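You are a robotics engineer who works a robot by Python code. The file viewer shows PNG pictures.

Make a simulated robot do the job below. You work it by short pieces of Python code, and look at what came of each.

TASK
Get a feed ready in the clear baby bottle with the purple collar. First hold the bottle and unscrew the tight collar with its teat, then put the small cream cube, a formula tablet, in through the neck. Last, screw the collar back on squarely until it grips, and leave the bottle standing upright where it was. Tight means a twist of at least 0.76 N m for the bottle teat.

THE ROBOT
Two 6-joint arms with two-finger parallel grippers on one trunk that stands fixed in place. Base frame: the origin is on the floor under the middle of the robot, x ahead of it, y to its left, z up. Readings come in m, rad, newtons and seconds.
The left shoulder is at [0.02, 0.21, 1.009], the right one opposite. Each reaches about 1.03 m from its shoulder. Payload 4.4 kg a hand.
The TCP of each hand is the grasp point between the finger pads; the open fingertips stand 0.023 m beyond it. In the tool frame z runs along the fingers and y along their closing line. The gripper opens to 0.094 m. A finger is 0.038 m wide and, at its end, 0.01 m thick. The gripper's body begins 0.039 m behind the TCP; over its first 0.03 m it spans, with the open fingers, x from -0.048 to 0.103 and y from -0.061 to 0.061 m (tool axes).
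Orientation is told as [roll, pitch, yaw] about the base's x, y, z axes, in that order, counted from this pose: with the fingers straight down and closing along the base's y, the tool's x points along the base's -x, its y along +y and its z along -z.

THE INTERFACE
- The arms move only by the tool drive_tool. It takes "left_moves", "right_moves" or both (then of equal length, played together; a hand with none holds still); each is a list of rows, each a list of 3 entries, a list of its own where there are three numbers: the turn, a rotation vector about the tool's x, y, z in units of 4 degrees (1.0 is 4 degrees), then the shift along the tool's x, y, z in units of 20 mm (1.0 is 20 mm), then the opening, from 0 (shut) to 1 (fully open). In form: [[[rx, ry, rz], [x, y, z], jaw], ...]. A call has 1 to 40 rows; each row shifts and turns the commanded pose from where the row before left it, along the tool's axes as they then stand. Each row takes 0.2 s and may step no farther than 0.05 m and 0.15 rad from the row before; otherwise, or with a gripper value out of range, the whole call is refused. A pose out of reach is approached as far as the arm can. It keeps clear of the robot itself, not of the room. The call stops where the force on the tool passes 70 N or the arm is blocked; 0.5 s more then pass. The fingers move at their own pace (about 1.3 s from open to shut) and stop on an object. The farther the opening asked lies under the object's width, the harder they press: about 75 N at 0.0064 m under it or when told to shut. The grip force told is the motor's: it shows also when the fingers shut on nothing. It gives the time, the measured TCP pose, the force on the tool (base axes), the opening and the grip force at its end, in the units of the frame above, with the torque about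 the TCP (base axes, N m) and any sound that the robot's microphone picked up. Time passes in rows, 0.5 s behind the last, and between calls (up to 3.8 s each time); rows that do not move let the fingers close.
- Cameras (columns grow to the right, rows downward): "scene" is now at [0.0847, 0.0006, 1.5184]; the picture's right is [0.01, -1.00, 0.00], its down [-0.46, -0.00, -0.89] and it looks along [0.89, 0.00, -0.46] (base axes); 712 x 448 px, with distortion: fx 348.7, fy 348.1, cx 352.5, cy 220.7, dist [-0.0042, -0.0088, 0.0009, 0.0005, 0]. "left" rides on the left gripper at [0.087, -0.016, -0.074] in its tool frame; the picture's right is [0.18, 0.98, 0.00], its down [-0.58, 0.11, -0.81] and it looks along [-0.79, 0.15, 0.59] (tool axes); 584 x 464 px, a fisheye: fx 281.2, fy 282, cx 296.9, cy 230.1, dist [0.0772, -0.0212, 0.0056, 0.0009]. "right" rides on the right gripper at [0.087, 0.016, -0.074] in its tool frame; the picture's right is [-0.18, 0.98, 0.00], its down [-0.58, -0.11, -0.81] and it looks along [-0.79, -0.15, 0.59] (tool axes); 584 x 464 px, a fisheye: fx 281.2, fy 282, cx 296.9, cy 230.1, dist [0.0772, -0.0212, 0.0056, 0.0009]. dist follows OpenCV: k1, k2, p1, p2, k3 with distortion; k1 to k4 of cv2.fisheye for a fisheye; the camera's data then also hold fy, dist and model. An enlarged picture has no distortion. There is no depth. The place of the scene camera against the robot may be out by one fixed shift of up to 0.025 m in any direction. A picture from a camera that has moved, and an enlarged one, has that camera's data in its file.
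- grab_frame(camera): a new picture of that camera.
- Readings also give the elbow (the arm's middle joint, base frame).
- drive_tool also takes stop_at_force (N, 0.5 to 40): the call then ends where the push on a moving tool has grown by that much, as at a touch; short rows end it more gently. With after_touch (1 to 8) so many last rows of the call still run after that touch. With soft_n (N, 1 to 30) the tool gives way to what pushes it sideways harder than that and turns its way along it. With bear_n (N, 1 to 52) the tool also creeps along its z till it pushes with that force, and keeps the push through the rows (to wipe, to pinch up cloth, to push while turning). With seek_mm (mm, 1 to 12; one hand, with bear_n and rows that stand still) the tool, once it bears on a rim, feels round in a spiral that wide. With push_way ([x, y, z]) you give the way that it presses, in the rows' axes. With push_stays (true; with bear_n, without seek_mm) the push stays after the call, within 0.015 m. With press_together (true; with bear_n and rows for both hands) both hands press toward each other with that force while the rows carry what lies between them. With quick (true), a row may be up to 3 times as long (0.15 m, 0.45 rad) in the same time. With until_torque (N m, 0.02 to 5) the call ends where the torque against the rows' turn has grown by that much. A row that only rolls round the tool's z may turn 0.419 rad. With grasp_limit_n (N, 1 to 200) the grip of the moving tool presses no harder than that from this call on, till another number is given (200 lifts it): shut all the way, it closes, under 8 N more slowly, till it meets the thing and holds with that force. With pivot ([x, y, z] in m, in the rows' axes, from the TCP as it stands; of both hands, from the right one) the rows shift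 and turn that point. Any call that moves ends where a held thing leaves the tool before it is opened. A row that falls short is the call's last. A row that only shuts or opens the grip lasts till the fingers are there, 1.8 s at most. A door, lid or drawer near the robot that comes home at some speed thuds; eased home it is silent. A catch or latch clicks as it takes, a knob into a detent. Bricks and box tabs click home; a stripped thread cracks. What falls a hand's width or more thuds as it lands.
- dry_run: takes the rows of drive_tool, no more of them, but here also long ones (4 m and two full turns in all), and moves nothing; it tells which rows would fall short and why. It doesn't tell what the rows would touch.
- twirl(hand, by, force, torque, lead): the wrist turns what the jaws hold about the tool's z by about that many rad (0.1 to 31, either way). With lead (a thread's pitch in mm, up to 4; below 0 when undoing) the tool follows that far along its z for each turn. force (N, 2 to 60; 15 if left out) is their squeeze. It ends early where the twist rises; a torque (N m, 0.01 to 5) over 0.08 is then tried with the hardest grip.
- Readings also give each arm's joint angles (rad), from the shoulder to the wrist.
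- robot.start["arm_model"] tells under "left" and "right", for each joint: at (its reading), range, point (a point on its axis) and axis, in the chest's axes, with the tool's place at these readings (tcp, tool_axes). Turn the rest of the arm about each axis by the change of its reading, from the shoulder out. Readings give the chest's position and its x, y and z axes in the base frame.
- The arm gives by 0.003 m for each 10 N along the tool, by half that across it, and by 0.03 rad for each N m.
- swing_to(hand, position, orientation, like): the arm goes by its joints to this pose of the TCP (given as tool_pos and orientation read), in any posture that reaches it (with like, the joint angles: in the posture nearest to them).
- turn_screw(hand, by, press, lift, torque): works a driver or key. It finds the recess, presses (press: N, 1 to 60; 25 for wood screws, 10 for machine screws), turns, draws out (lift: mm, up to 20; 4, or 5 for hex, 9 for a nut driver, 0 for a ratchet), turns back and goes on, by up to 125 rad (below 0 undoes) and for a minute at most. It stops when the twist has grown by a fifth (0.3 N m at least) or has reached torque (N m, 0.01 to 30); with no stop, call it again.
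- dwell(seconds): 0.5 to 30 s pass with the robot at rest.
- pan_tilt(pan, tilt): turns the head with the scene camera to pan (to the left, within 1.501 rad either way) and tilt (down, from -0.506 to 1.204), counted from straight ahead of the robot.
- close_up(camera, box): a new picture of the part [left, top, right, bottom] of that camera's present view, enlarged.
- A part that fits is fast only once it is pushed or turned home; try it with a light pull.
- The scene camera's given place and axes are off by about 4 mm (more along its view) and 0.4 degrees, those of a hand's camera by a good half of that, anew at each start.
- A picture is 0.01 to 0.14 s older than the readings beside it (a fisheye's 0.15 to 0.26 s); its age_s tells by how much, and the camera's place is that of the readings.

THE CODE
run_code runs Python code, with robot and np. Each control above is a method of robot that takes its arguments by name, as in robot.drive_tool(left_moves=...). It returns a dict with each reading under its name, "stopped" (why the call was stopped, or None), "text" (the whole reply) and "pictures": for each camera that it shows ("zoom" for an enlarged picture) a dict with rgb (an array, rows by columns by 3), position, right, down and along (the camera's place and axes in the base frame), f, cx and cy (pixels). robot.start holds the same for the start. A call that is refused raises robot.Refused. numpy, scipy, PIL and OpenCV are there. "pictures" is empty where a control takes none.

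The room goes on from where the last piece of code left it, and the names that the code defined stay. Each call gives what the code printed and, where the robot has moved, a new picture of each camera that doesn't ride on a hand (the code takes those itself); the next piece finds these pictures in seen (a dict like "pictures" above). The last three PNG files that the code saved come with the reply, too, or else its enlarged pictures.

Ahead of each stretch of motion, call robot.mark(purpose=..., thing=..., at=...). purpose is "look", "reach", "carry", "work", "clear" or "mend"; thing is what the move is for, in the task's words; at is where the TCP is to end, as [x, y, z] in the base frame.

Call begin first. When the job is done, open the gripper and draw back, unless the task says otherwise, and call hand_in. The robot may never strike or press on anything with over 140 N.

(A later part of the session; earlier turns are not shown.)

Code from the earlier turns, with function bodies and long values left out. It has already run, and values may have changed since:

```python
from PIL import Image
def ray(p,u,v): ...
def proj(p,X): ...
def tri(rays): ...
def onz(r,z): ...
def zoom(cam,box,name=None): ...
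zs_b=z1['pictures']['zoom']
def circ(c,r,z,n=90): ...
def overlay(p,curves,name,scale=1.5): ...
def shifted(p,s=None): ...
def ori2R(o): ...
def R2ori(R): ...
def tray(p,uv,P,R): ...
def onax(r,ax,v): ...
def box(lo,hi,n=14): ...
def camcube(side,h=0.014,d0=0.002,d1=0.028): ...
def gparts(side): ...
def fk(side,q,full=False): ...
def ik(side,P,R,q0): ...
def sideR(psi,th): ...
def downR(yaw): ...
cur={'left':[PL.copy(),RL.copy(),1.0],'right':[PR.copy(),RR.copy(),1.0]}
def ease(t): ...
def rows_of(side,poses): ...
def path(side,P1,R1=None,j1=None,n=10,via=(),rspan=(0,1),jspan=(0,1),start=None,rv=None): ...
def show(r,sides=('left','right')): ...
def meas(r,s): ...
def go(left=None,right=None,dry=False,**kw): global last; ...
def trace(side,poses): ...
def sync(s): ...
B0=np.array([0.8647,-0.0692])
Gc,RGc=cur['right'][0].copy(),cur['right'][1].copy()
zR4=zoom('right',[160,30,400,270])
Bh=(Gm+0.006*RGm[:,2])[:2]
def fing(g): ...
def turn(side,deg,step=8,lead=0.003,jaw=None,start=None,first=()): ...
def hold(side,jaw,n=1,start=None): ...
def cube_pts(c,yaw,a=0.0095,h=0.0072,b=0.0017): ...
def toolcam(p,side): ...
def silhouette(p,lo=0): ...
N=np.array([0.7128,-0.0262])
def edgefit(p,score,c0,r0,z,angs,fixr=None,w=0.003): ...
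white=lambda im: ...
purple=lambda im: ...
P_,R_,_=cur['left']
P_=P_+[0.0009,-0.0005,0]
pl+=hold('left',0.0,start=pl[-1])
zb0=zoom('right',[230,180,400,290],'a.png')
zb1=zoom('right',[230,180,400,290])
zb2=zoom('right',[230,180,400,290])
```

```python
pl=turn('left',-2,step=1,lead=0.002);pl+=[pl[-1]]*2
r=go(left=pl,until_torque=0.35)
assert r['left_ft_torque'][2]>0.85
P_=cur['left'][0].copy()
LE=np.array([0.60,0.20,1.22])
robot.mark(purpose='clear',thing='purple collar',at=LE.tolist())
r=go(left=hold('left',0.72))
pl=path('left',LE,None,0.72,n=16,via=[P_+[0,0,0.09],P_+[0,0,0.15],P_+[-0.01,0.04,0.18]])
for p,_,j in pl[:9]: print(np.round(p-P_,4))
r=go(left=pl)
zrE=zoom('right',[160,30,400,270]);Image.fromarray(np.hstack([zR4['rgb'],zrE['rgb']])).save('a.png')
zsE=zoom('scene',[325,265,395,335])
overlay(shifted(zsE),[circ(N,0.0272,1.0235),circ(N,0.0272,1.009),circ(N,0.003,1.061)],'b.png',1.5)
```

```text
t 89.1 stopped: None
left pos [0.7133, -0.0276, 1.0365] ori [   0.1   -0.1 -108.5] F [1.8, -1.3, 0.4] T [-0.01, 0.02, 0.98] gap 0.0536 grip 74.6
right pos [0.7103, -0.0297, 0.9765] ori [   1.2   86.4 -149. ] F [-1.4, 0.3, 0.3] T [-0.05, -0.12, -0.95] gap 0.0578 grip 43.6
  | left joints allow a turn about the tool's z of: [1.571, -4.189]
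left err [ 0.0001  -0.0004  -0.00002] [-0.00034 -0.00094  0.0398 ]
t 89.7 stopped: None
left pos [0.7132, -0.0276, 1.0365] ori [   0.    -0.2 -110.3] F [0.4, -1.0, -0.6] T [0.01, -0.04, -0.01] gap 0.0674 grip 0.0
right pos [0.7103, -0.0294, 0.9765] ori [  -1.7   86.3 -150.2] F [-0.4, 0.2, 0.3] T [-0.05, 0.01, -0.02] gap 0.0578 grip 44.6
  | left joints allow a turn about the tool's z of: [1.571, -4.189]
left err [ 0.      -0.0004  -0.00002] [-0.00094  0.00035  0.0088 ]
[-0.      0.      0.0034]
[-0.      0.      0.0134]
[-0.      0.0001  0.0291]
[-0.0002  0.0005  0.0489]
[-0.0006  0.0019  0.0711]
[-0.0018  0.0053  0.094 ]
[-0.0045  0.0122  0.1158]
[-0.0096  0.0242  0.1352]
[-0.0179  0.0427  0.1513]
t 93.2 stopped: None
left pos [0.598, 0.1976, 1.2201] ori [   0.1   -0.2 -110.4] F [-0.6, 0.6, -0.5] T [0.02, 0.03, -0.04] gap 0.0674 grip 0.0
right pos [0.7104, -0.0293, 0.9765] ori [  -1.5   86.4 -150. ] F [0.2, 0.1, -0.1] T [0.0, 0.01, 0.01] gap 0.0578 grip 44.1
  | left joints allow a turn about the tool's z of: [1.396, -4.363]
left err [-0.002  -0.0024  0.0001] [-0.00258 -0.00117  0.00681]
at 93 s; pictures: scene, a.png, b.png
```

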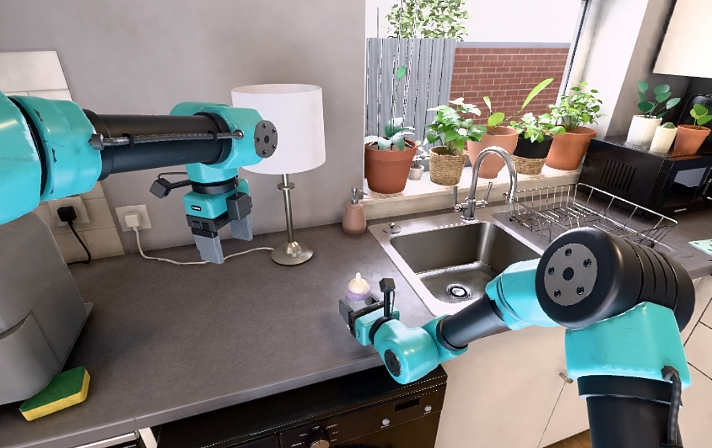

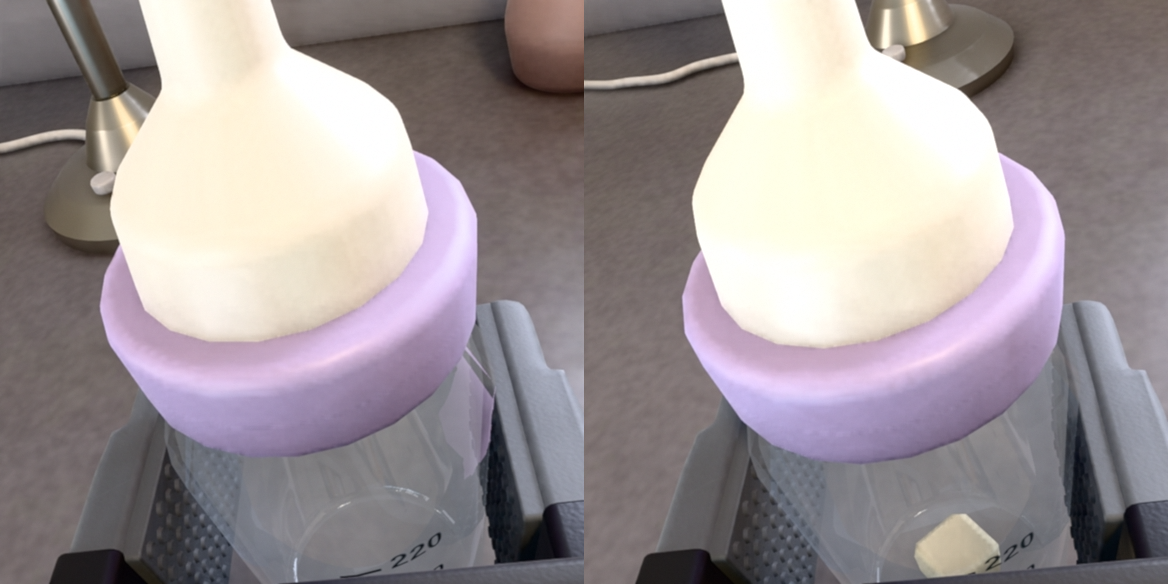

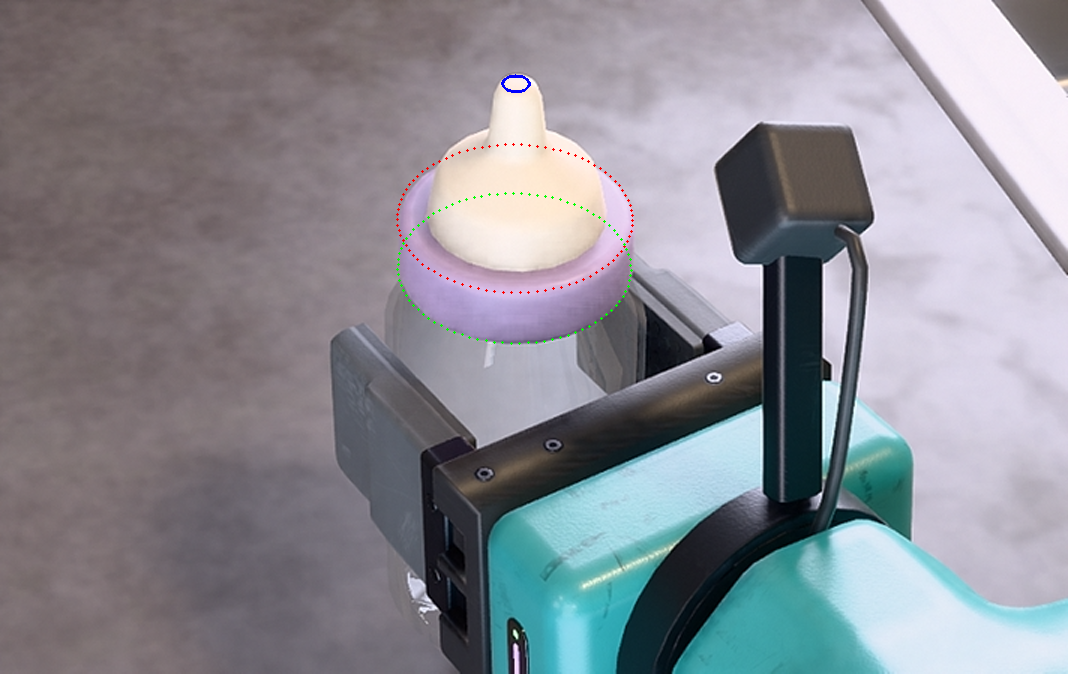

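```python
GB=Gc+np.r_[B0-Bh,0]+0.002*np.r_[RGc[:2,2],0]+[0,0,-0.0005]
robot.mark(purpose='carry',thing='baby bottle',at=GB.tolist())
P_=cur['right'][0]
pr=path('right',GB,n=18,via=[P_+[0,0,0.035],GB+[0,0,0.035]]);pr+=[pr[-1]]*2
r=go(right=pr)
zsF=zoom('scene',[335,228,411,304]);Image.fromarray(np.vstack([zs_b['rgb'],zsF['rgb']])).save('a.png')
```

```text
t 97.3 stopped: None
left pos [0.5982, 0.1974, 1.2202] ori [   0.    -0.2 -110.4] F [-0.5, 0.0, -0.1] T [0.0, 0.0, -0.03] gap 0.0674 grip 0.0
right pos [0.8615, -0.075, 0.9764] ori [  -1.4   86.4 -150.5] F [-1.0, 0.6, -0.4] T [-0.01, 0.01, 0.02] gap 0.0578 grip 43.7
  | right joints allow a turn about the tool's z of: [2.618, -3.316]
right err [ 0.001   -0.00328  0.00151] [ 0.00201 -0.00516 -0.01698]
at 97 s; pictures: scene, a.png
```

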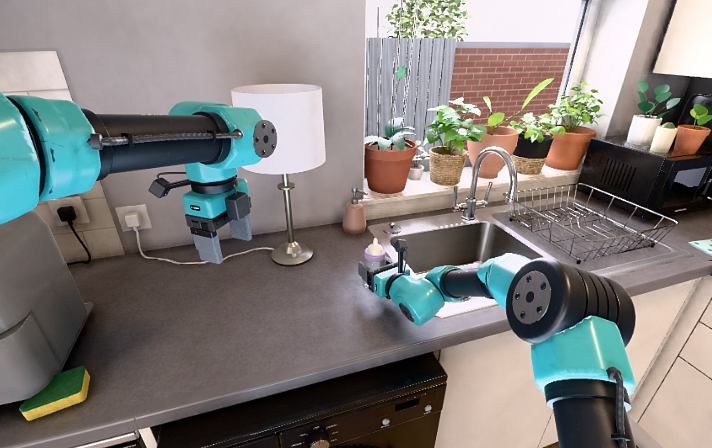

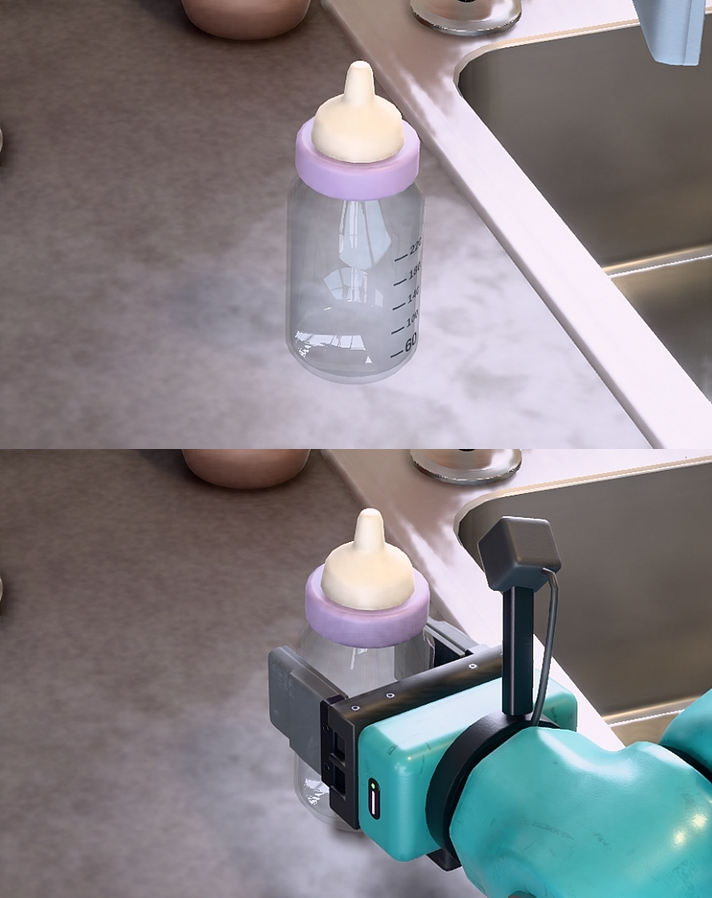

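```python
P_,R_,_=cur['right']
pr=[(P_+[-0.0003,0.002,0],R_,0),(P_+[-0.0005,0.0035,-0.0005],R_,0)]+[(P_+[-0.0005,0.0035,-0.0005-0.001*k],R_,0) for k in range(1,5)]
r=go(right=pr,stop_at_force=2.5)
zsF=zoom('scene',[335,228,411,304]);Image.fromarray(np.vstack([zs_b['rgb'],zsF['rgb']])).save('a.png')
```

```text
t 98.7 stopped: stopped in row 4 (right hand): the force on the tool changed by as much as was asked; the commanded pose now lies on the row's line, as far along as the tool got
left pos [0.5982, 0.1974, 1.2201] ori [   0.    -0.2 -110.4] F [0.2, -0.1, 0.0] T [0.03, 0.0, -0.03] gap 0.0674 grip 0.1
right pos [0.8599, -0.0708, 0.9762] ori [  -1.7   86.4 -150.6] F [0.1, -1.0, 0.4] T [-0.02, 0.0, -0.04] gap 0.0578 grip 44.5
  | right joints allow a turn about the tool's z of: [2.618, -3.316]
  | stopped in row 4 (right hand): the force on the tool changed by as much as was asked; the commanded pose now lies on the row's line, as far along as the tool got
right err [-0.0001  -0.00258  0.00581] [ 0.00223 -0.00503 -0.01498]
at 99 s; pictures: scene, a.png
```

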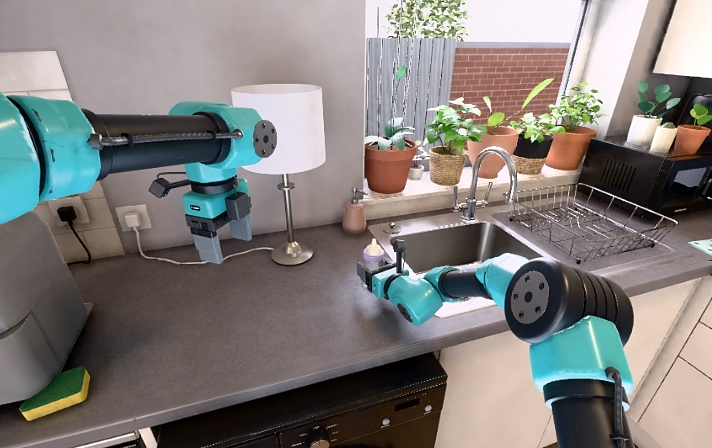

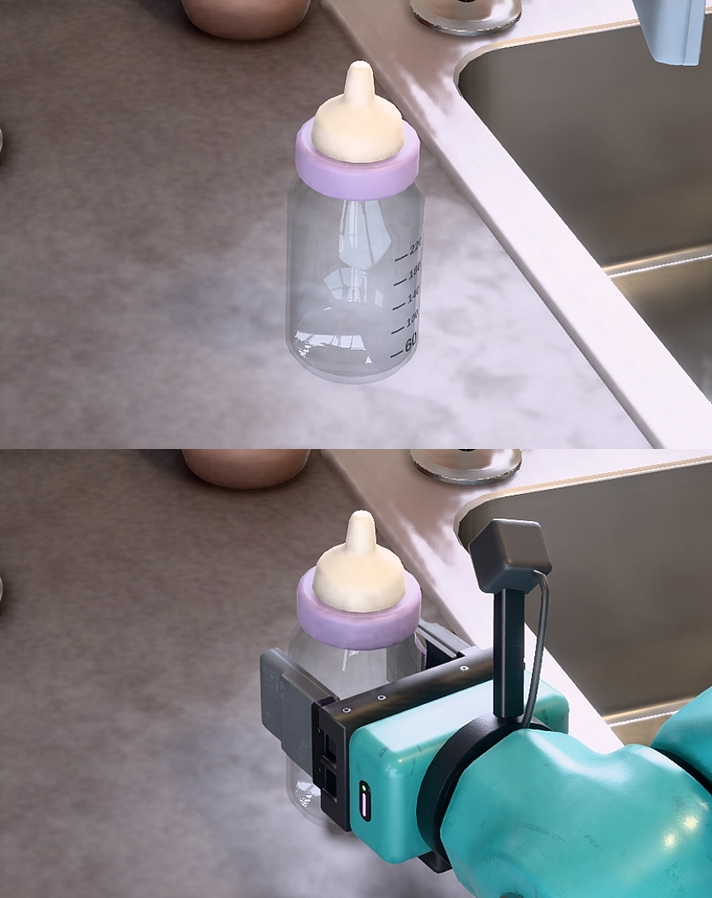

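```python
P_,R_,_=cur['right'];zd=R_[:,2]
RE=P_-0.17*zd+[0,0,0.07]
robot.mark(purpose='clear',thing='baby bottle',at=RE.tolist())
pr=hold('right',1.0)
pr+=path('right',RE,None,1.0,n=13,via=[P_-0.08*zd,P_-0.13*zd+[0,0,0.01]],start=pr[-1])
go(right=pr,dry=True)
r=go(right=pr)
zsF=zoom('scene',[335,228,411,304]);Image.fromarray(np.vstack([zs_b['rgb'],zsF['rgb']])).save('a.png')
```

```text
every row is in reach
t 102.3 stopped: None
left pos [0.5982, 0.1974, 1.2201] ori [   0.    -0.2 -110.4] F [0.1, -0.1, -0.1] T [-0.01, -0.03, 0.04] gap 0.0674 grip 0.0
right pos [0.715, -0.1585, 1.0578] ori [  -1.7   86.2 -150.7] F [0.8, 0.6, 0.3] T [0.0, 0.01, 0.01] gap 0.0936 grip 0.2
  | right joints allow a turn about the tool's z of: [2.618, -3.142]
right err [ 0.00039 -0.00008  0.00094] [-0.00191  0.00352 -0.001  ]
at 102 s; pictures: scene, a.png
```

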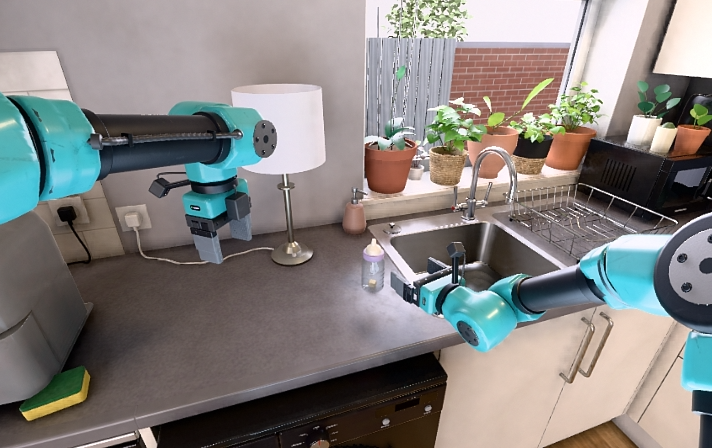

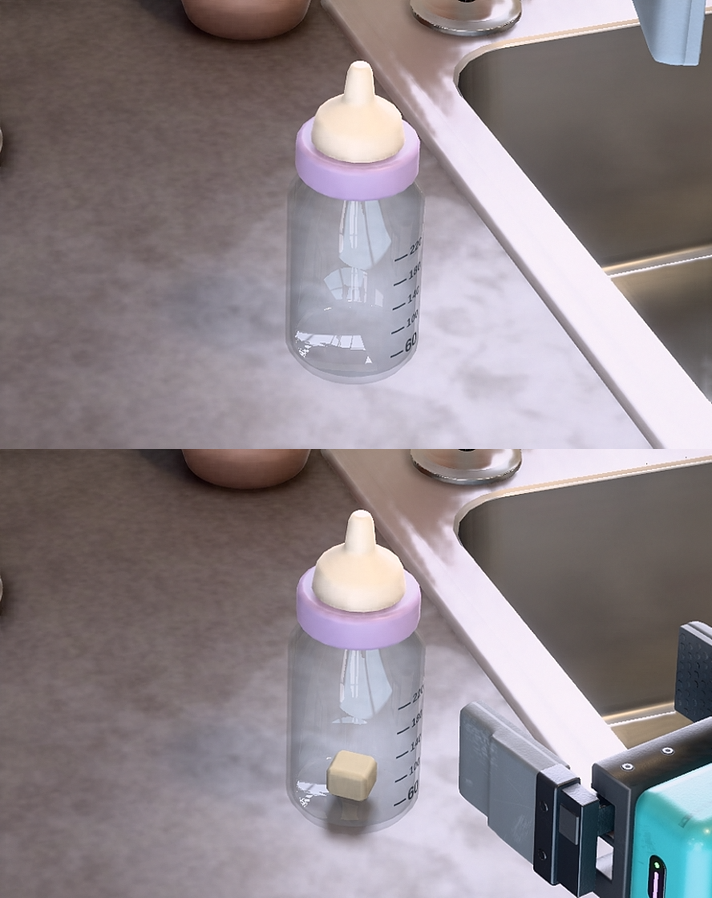

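Request:
hand_in()

```text
Handed in.
```

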